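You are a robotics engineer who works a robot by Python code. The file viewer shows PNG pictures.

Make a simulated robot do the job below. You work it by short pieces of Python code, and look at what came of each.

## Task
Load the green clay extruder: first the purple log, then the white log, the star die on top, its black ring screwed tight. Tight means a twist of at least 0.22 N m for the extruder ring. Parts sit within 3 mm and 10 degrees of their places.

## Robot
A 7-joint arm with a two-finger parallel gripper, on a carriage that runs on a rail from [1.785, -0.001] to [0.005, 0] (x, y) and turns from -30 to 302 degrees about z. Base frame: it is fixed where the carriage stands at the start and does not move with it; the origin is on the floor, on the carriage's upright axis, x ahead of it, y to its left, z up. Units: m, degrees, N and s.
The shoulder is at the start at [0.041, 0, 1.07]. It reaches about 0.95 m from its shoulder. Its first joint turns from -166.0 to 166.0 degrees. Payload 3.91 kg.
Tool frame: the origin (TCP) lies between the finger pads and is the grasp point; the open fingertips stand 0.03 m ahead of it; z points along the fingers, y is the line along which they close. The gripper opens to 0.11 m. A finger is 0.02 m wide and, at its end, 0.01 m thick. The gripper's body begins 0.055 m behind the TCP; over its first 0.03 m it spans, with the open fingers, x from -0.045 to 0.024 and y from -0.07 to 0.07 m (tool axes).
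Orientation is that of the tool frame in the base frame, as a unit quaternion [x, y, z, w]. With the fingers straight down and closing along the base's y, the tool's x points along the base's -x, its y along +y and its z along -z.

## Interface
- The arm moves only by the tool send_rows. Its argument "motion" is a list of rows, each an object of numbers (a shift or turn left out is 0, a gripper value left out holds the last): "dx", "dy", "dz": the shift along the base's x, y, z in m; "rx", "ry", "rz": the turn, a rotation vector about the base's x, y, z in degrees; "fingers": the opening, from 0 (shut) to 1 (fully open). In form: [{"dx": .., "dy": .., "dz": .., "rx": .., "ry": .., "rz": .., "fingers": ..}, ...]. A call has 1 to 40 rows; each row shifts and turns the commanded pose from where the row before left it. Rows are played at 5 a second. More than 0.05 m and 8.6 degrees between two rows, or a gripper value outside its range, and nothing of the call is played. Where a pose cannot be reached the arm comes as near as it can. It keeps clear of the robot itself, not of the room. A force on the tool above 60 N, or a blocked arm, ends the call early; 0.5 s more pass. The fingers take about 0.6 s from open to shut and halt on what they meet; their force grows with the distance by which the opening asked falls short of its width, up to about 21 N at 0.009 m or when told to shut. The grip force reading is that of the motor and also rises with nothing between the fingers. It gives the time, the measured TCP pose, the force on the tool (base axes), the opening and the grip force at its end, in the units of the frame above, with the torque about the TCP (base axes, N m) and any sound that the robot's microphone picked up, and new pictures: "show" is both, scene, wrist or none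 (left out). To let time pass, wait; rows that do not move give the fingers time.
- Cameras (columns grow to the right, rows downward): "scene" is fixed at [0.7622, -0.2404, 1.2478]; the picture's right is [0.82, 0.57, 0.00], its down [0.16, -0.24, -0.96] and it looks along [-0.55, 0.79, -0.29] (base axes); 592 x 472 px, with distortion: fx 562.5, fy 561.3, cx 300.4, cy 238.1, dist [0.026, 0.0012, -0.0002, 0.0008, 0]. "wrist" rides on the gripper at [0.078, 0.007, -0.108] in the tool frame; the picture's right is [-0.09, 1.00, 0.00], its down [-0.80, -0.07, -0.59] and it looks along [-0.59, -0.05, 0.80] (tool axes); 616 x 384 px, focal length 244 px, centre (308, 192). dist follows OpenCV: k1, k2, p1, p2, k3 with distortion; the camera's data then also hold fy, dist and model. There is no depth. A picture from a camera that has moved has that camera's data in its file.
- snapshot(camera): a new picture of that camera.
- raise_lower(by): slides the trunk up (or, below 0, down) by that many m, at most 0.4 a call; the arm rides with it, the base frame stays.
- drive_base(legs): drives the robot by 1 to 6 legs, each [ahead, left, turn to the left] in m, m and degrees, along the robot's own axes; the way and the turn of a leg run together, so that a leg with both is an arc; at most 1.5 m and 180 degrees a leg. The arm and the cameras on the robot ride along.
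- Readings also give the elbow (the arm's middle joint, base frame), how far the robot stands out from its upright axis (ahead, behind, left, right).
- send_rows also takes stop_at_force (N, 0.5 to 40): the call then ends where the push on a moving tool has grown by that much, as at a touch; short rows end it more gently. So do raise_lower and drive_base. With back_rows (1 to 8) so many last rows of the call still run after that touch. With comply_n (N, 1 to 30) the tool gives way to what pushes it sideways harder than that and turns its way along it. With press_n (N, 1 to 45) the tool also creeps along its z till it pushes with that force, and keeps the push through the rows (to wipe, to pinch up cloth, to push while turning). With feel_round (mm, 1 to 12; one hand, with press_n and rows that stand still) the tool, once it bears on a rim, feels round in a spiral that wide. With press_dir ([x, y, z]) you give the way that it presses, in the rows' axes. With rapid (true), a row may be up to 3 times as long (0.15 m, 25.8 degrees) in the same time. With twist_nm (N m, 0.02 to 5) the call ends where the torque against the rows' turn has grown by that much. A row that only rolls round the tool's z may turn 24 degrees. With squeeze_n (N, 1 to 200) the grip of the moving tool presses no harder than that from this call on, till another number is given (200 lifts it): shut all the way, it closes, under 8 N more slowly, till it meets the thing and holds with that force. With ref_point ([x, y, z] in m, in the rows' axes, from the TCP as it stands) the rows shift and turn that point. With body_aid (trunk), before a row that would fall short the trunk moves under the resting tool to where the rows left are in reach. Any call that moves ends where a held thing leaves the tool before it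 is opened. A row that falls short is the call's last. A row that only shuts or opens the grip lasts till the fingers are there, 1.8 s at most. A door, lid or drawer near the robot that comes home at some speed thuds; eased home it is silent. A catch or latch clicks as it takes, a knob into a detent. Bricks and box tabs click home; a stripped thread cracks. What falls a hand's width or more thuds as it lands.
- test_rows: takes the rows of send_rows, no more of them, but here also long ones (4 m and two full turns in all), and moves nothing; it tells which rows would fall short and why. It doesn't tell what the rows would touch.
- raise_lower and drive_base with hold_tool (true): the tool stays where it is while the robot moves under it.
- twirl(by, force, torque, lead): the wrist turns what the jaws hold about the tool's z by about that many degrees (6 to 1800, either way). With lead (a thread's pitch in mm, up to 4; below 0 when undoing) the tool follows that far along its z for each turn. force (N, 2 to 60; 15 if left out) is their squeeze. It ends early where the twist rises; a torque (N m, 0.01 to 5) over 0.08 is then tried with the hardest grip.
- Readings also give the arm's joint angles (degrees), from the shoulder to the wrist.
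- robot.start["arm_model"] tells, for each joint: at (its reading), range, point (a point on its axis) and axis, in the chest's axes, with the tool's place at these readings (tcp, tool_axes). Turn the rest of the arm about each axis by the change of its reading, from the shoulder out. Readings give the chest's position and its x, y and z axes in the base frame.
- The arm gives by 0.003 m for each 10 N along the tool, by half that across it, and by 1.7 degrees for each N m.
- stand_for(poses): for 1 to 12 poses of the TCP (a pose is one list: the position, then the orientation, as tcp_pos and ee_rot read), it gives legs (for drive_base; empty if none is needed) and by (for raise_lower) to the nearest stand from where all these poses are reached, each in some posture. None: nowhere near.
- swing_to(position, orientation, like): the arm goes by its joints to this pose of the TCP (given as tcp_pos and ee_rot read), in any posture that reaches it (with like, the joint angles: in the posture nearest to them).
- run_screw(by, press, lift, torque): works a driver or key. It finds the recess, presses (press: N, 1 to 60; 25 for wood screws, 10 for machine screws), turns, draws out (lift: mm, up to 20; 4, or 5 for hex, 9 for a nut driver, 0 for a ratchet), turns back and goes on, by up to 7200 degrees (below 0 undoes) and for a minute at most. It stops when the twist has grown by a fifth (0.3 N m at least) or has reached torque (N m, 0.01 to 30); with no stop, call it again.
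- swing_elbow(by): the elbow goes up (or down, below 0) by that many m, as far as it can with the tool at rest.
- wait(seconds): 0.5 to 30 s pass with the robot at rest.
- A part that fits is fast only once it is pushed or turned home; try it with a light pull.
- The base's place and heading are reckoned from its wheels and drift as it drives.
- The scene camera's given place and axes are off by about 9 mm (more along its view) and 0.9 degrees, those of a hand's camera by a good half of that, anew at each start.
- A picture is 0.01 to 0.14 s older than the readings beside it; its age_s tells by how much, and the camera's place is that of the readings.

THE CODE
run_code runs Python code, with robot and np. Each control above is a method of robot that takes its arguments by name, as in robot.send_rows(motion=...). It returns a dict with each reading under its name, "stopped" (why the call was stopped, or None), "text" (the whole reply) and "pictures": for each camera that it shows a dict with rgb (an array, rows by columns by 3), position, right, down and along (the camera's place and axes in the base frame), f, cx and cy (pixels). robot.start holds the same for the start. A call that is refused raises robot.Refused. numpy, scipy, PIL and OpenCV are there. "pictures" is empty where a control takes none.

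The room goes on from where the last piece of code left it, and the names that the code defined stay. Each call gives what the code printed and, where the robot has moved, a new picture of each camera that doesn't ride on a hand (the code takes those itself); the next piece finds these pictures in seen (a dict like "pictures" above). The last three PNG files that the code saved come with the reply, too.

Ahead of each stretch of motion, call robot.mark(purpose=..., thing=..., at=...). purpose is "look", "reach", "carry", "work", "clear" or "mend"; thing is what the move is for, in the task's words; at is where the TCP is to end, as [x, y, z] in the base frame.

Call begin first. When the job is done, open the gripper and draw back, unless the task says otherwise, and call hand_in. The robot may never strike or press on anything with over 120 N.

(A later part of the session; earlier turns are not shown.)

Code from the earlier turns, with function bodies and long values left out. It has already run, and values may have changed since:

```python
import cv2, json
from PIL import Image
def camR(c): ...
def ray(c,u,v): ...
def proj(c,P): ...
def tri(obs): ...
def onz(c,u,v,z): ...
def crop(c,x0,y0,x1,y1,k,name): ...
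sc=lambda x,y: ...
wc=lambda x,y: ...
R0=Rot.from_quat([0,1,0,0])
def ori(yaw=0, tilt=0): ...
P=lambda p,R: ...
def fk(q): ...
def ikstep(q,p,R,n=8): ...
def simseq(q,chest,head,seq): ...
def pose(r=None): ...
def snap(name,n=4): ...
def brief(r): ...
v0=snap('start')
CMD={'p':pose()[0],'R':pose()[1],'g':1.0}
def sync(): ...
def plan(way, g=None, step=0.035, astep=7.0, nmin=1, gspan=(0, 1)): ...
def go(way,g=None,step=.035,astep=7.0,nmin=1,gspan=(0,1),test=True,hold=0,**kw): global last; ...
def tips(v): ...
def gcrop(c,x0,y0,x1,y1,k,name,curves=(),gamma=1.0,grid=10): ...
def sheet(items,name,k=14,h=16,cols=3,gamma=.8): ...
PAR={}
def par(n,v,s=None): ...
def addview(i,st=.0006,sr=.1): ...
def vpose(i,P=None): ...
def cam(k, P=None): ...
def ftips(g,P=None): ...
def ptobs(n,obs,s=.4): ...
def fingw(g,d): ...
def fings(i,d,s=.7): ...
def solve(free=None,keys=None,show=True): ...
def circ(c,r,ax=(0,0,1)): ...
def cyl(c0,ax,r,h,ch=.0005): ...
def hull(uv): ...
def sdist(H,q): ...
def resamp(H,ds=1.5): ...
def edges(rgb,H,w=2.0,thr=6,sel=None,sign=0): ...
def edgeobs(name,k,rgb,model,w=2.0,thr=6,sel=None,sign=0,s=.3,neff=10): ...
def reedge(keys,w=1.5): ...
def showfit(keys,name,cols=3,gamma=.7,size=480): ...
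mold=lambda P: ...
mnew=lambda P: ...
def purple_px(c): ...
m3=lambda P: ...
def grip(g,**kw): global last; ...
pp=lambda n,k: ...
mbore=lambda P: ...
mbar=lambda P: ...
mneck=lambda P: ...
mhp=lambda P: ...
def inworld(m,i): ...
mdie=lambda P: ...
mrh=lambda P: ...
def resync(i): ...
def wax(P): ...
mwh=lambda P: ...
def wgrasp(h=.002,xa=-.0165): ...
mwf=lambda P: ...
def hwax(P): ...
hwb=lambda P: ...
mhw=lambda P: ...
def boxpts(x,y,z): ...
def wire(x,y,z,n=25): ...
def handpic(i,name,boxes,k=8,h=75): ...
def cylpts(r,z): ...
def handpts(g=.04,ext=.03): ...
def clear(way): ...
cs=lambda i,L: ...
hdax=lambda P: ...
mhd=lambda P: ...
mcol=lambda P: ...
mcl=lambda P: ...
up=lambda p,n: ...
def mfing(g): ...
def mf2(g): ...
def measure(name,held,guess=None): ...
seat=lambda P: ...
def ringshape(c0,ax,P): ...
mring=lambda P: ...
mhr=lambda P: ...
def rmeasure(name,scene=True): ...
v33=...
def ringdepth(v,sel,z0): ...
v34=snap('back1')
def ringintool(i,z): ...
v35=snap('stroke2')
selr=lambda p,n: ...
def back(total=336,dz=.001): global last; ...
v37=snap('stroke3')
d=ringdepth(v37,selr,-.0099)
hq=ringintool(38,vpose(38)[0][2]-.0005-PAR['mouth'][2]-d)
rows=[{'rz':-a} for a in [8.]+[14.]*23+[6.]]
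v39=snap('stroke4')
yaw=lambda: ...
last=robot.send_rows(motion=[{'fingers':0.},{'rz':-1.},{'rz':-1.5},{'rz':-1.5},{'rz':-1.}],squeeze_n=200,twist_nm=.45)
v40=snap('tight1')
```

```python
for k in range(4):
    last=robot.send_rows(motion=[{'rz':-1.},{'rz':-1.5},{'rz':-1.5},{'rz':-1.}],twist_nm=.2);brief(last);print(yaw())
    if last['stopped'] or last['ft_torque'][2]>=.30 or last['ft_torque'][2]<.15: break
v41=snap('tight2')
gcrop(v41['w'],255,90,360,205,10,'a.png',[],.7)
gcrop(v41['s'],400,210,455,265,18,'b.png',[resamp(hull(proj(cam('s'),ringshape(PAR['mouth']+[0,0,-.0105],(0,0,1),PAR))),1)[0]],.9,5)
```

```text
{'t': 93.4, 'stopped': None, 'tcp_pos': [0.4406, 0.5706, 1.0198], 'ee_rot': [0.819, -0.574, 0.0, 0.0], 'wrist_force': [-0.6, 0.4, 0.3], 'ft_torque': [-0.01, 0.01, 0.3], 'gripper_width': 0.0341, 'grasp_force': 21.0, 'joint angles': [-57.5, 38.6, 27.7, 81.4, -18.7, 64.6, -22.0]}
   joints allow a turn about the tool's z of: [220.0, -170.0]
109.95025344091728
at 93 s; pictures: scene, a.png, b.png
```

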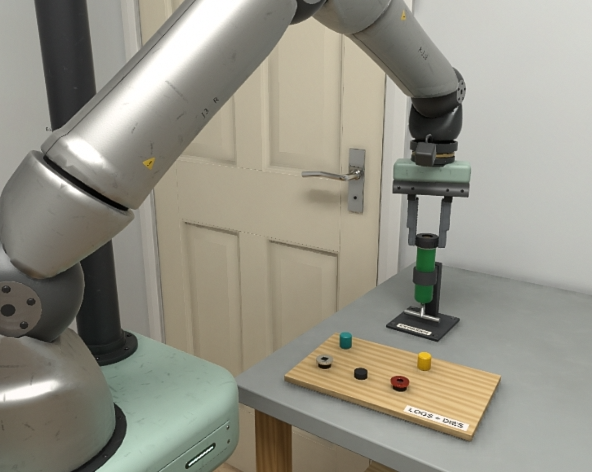

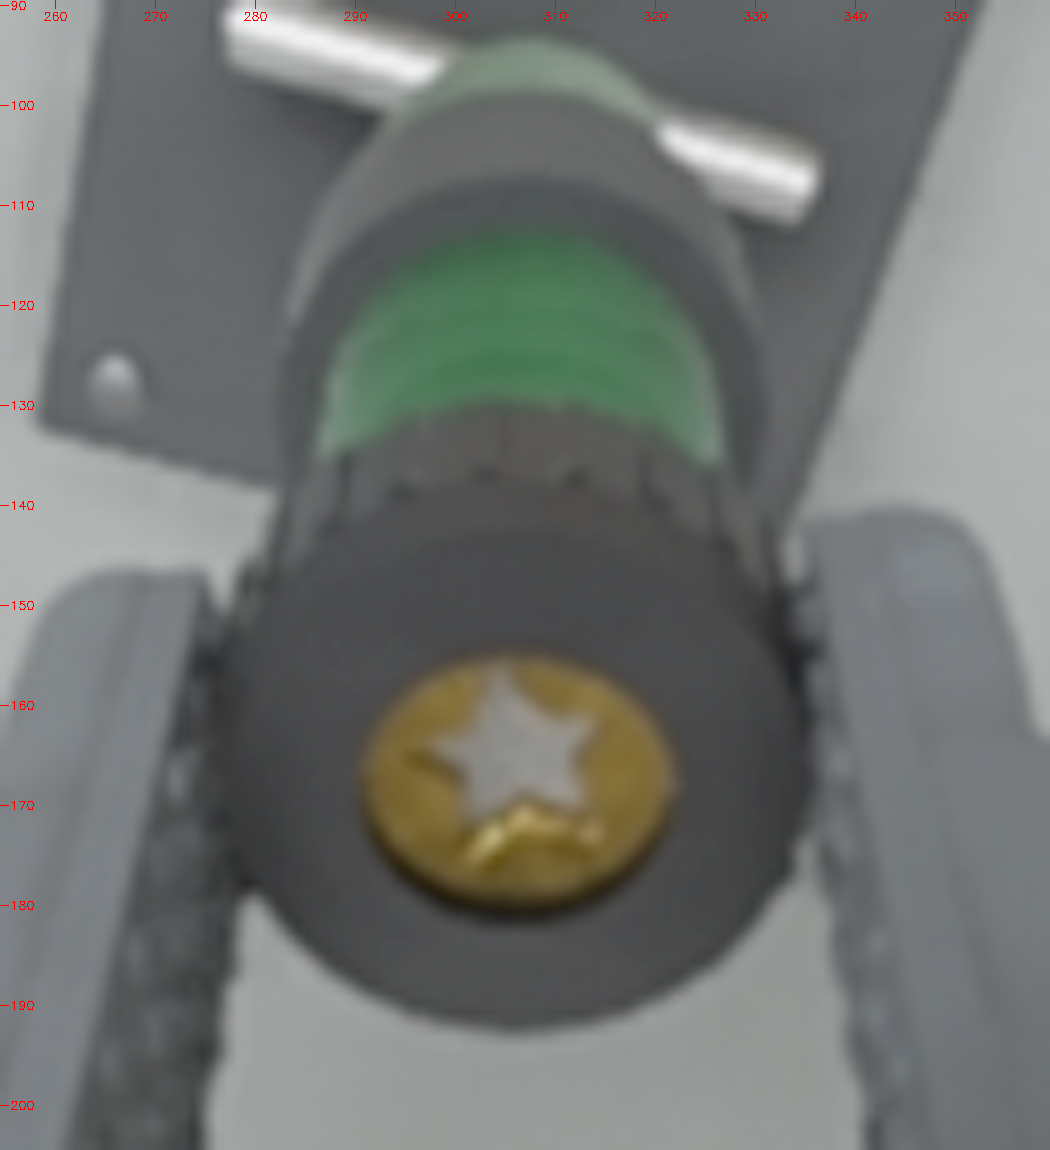

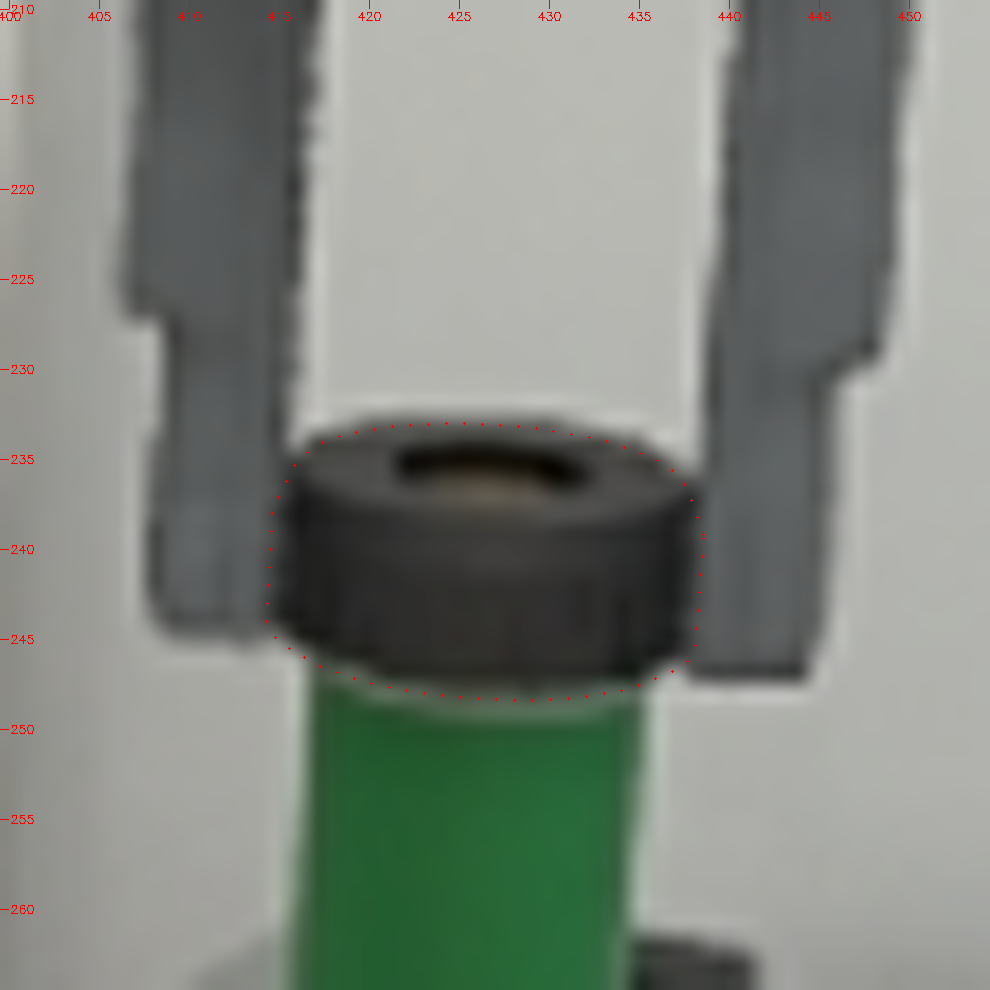

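```python
last=robot.wait(seconds=.5);print(last['text'])
```

```text
t: 93.9
tcp_pos: [0.4406, 0.5706, 1.0198]
ee_rot: [0.818, -0.576, 0.0, 0.001]
wrist_force: [-0.5, 0.8, 0.0]
mean force: [-0.03, -0.38, 0.17]
ft_torque: [0.07, 0.04, 0.28]
gripper_width: 0.0341
grasp_force: 20.7
joint angles: [-57.5, 38.6, 27.6, 81.4, -18.6, 64.6, -21.9]
elbow: [0.4166, 0.2332, 1.3446]
trunk travel left (down, up): [-0.515, 0.075]
robot x, y, heading: [0.2481, -0.0012, -0.1]
stands out: [1.747, 0.454, 0.619, 0.209]
chest position: [0.2496, -0.0008, 1.0706]
chest axes: [[1.0, -0.0031, 0.0], [0.0031, 1.0, 0.0], [0.0, 0.0, 1.0]]
at 94 s; pictures: scene
```

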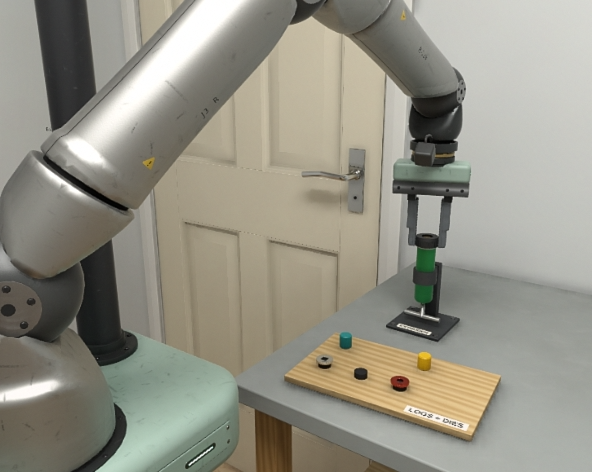

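```python
sync();c=CMD['p'].copy();end=c+[-.01,-.06,.13]
robot.mark(purpose='clear',thing='black ring',at=[float(x) for x in end])
CMD['g']=.55
rows,p,R=plan([(c+[0,0,.04],None),(end,None)],g=1.0,step=.028)
rows=[{'fingers':.55}]+rows
assert robot.test_rows(motion=rows)['text'].startswith('every row')
last=robot.send_rows(motion=rows);brief(last)
v42=snap('end')
crop(v42['w'],0,0,616,384,2,'a.png')
Image.fromarray(np.hstack([cv2.resize(v['s']['rgb'][215:465,275:515],None,fx=3,fy=3,interpolation=cv2.INTER_CUBIC) for v in(v0,v42)])).save('b.png')
gcrop(v42['s'],400,215,455,270,18,'c.png',[],.8,5)
```

```text
{'t': 96.2, 'stopped': None, 'tcp_pos': [0.4298, 0.5114, 1.1497], 'ee_rot': [0.815, -0.579, -0.003, 0.001], 'wrist_force': [-0.1, 0.3, 0.7], 'ft_torque': [0.0, 0.01, 0.01], 'gripper_width': 0.1099, 'grasp_force': 0.0, 'joint angles': [-52.3, 23.6, 31.0, 83.7, -12.0, 76.0, -25.4]}
   joints allow a turn about the tool's z of: [210.0, -180.0]
at 96 s; pictures: scene, a.png, b.png, c.png
```

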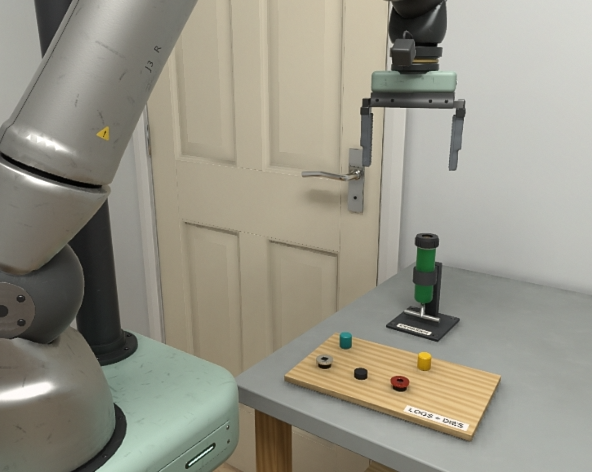

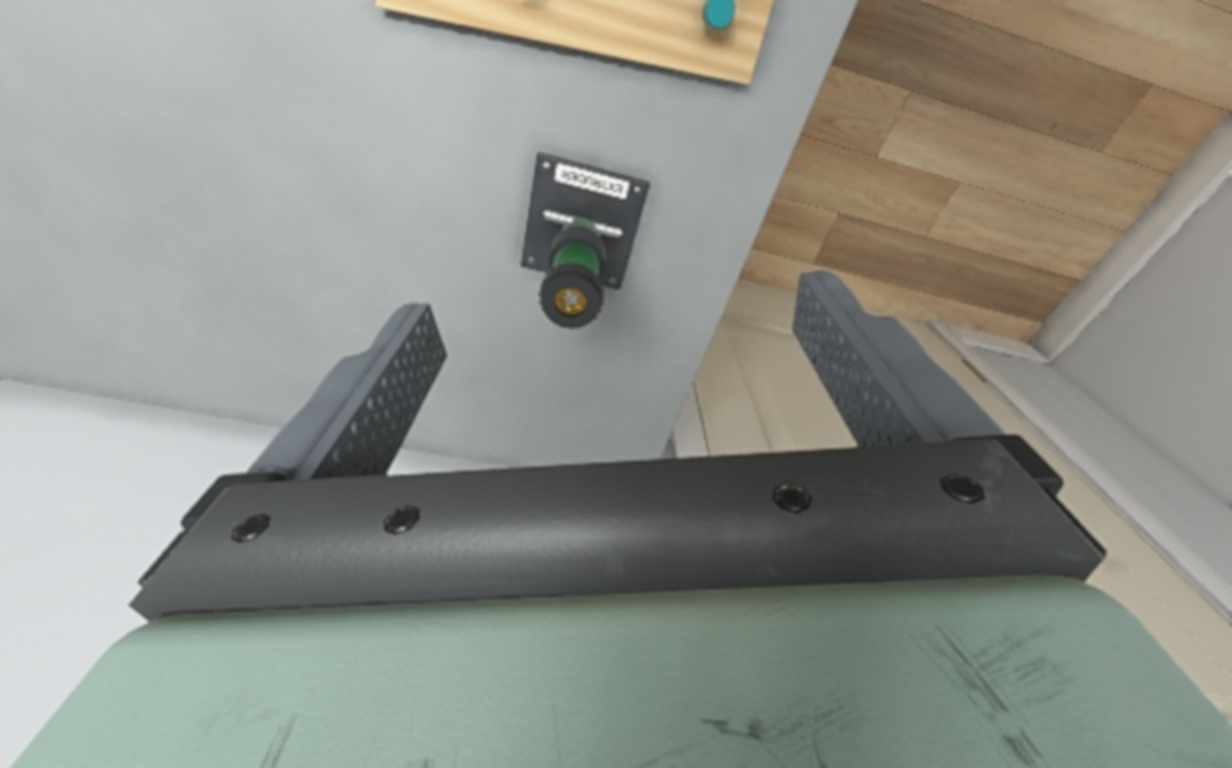

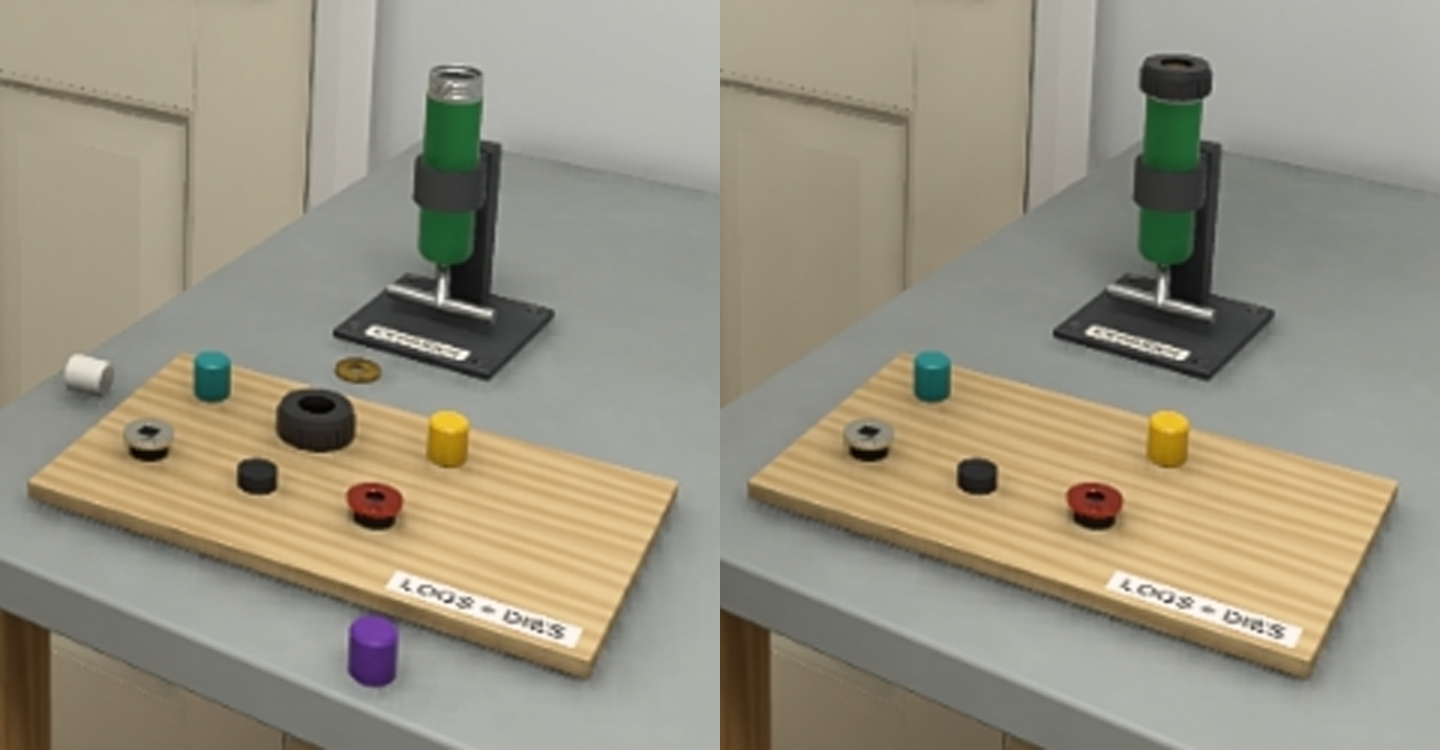

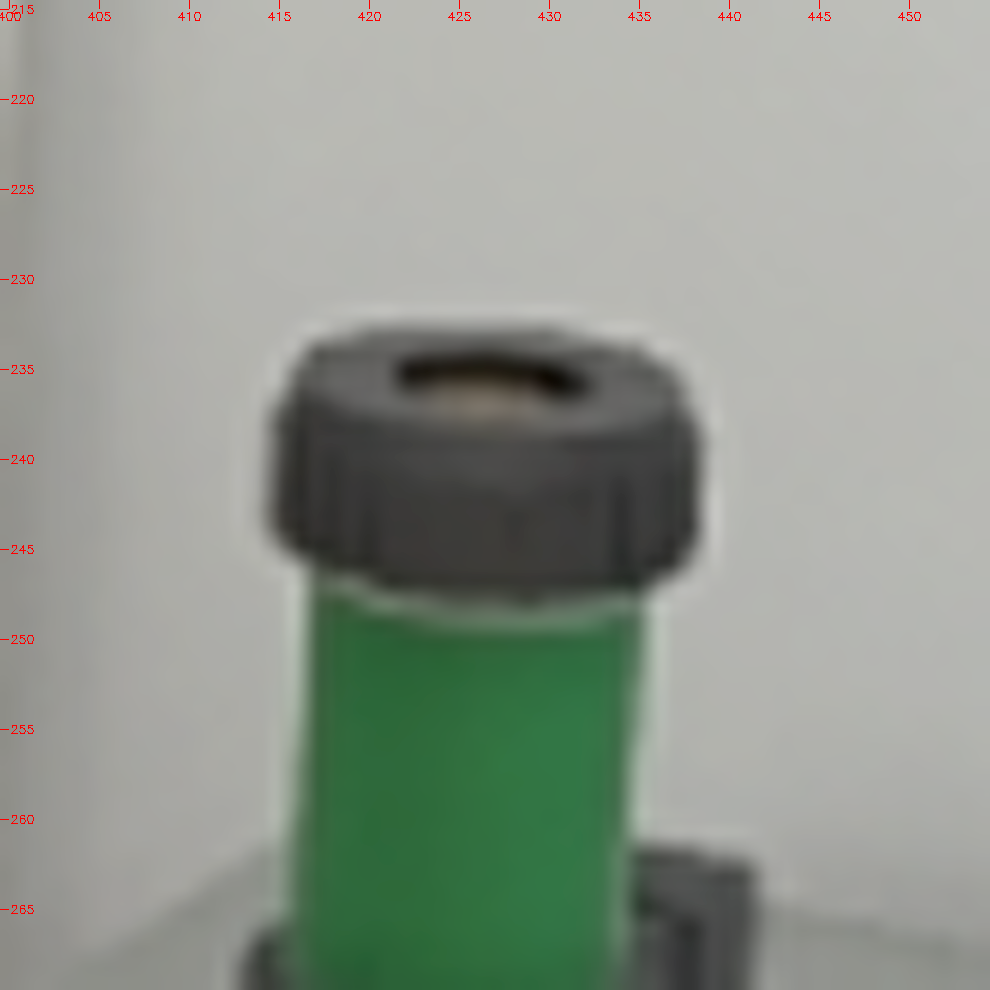

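Request:
hand_in()

```text
Handed in.
```

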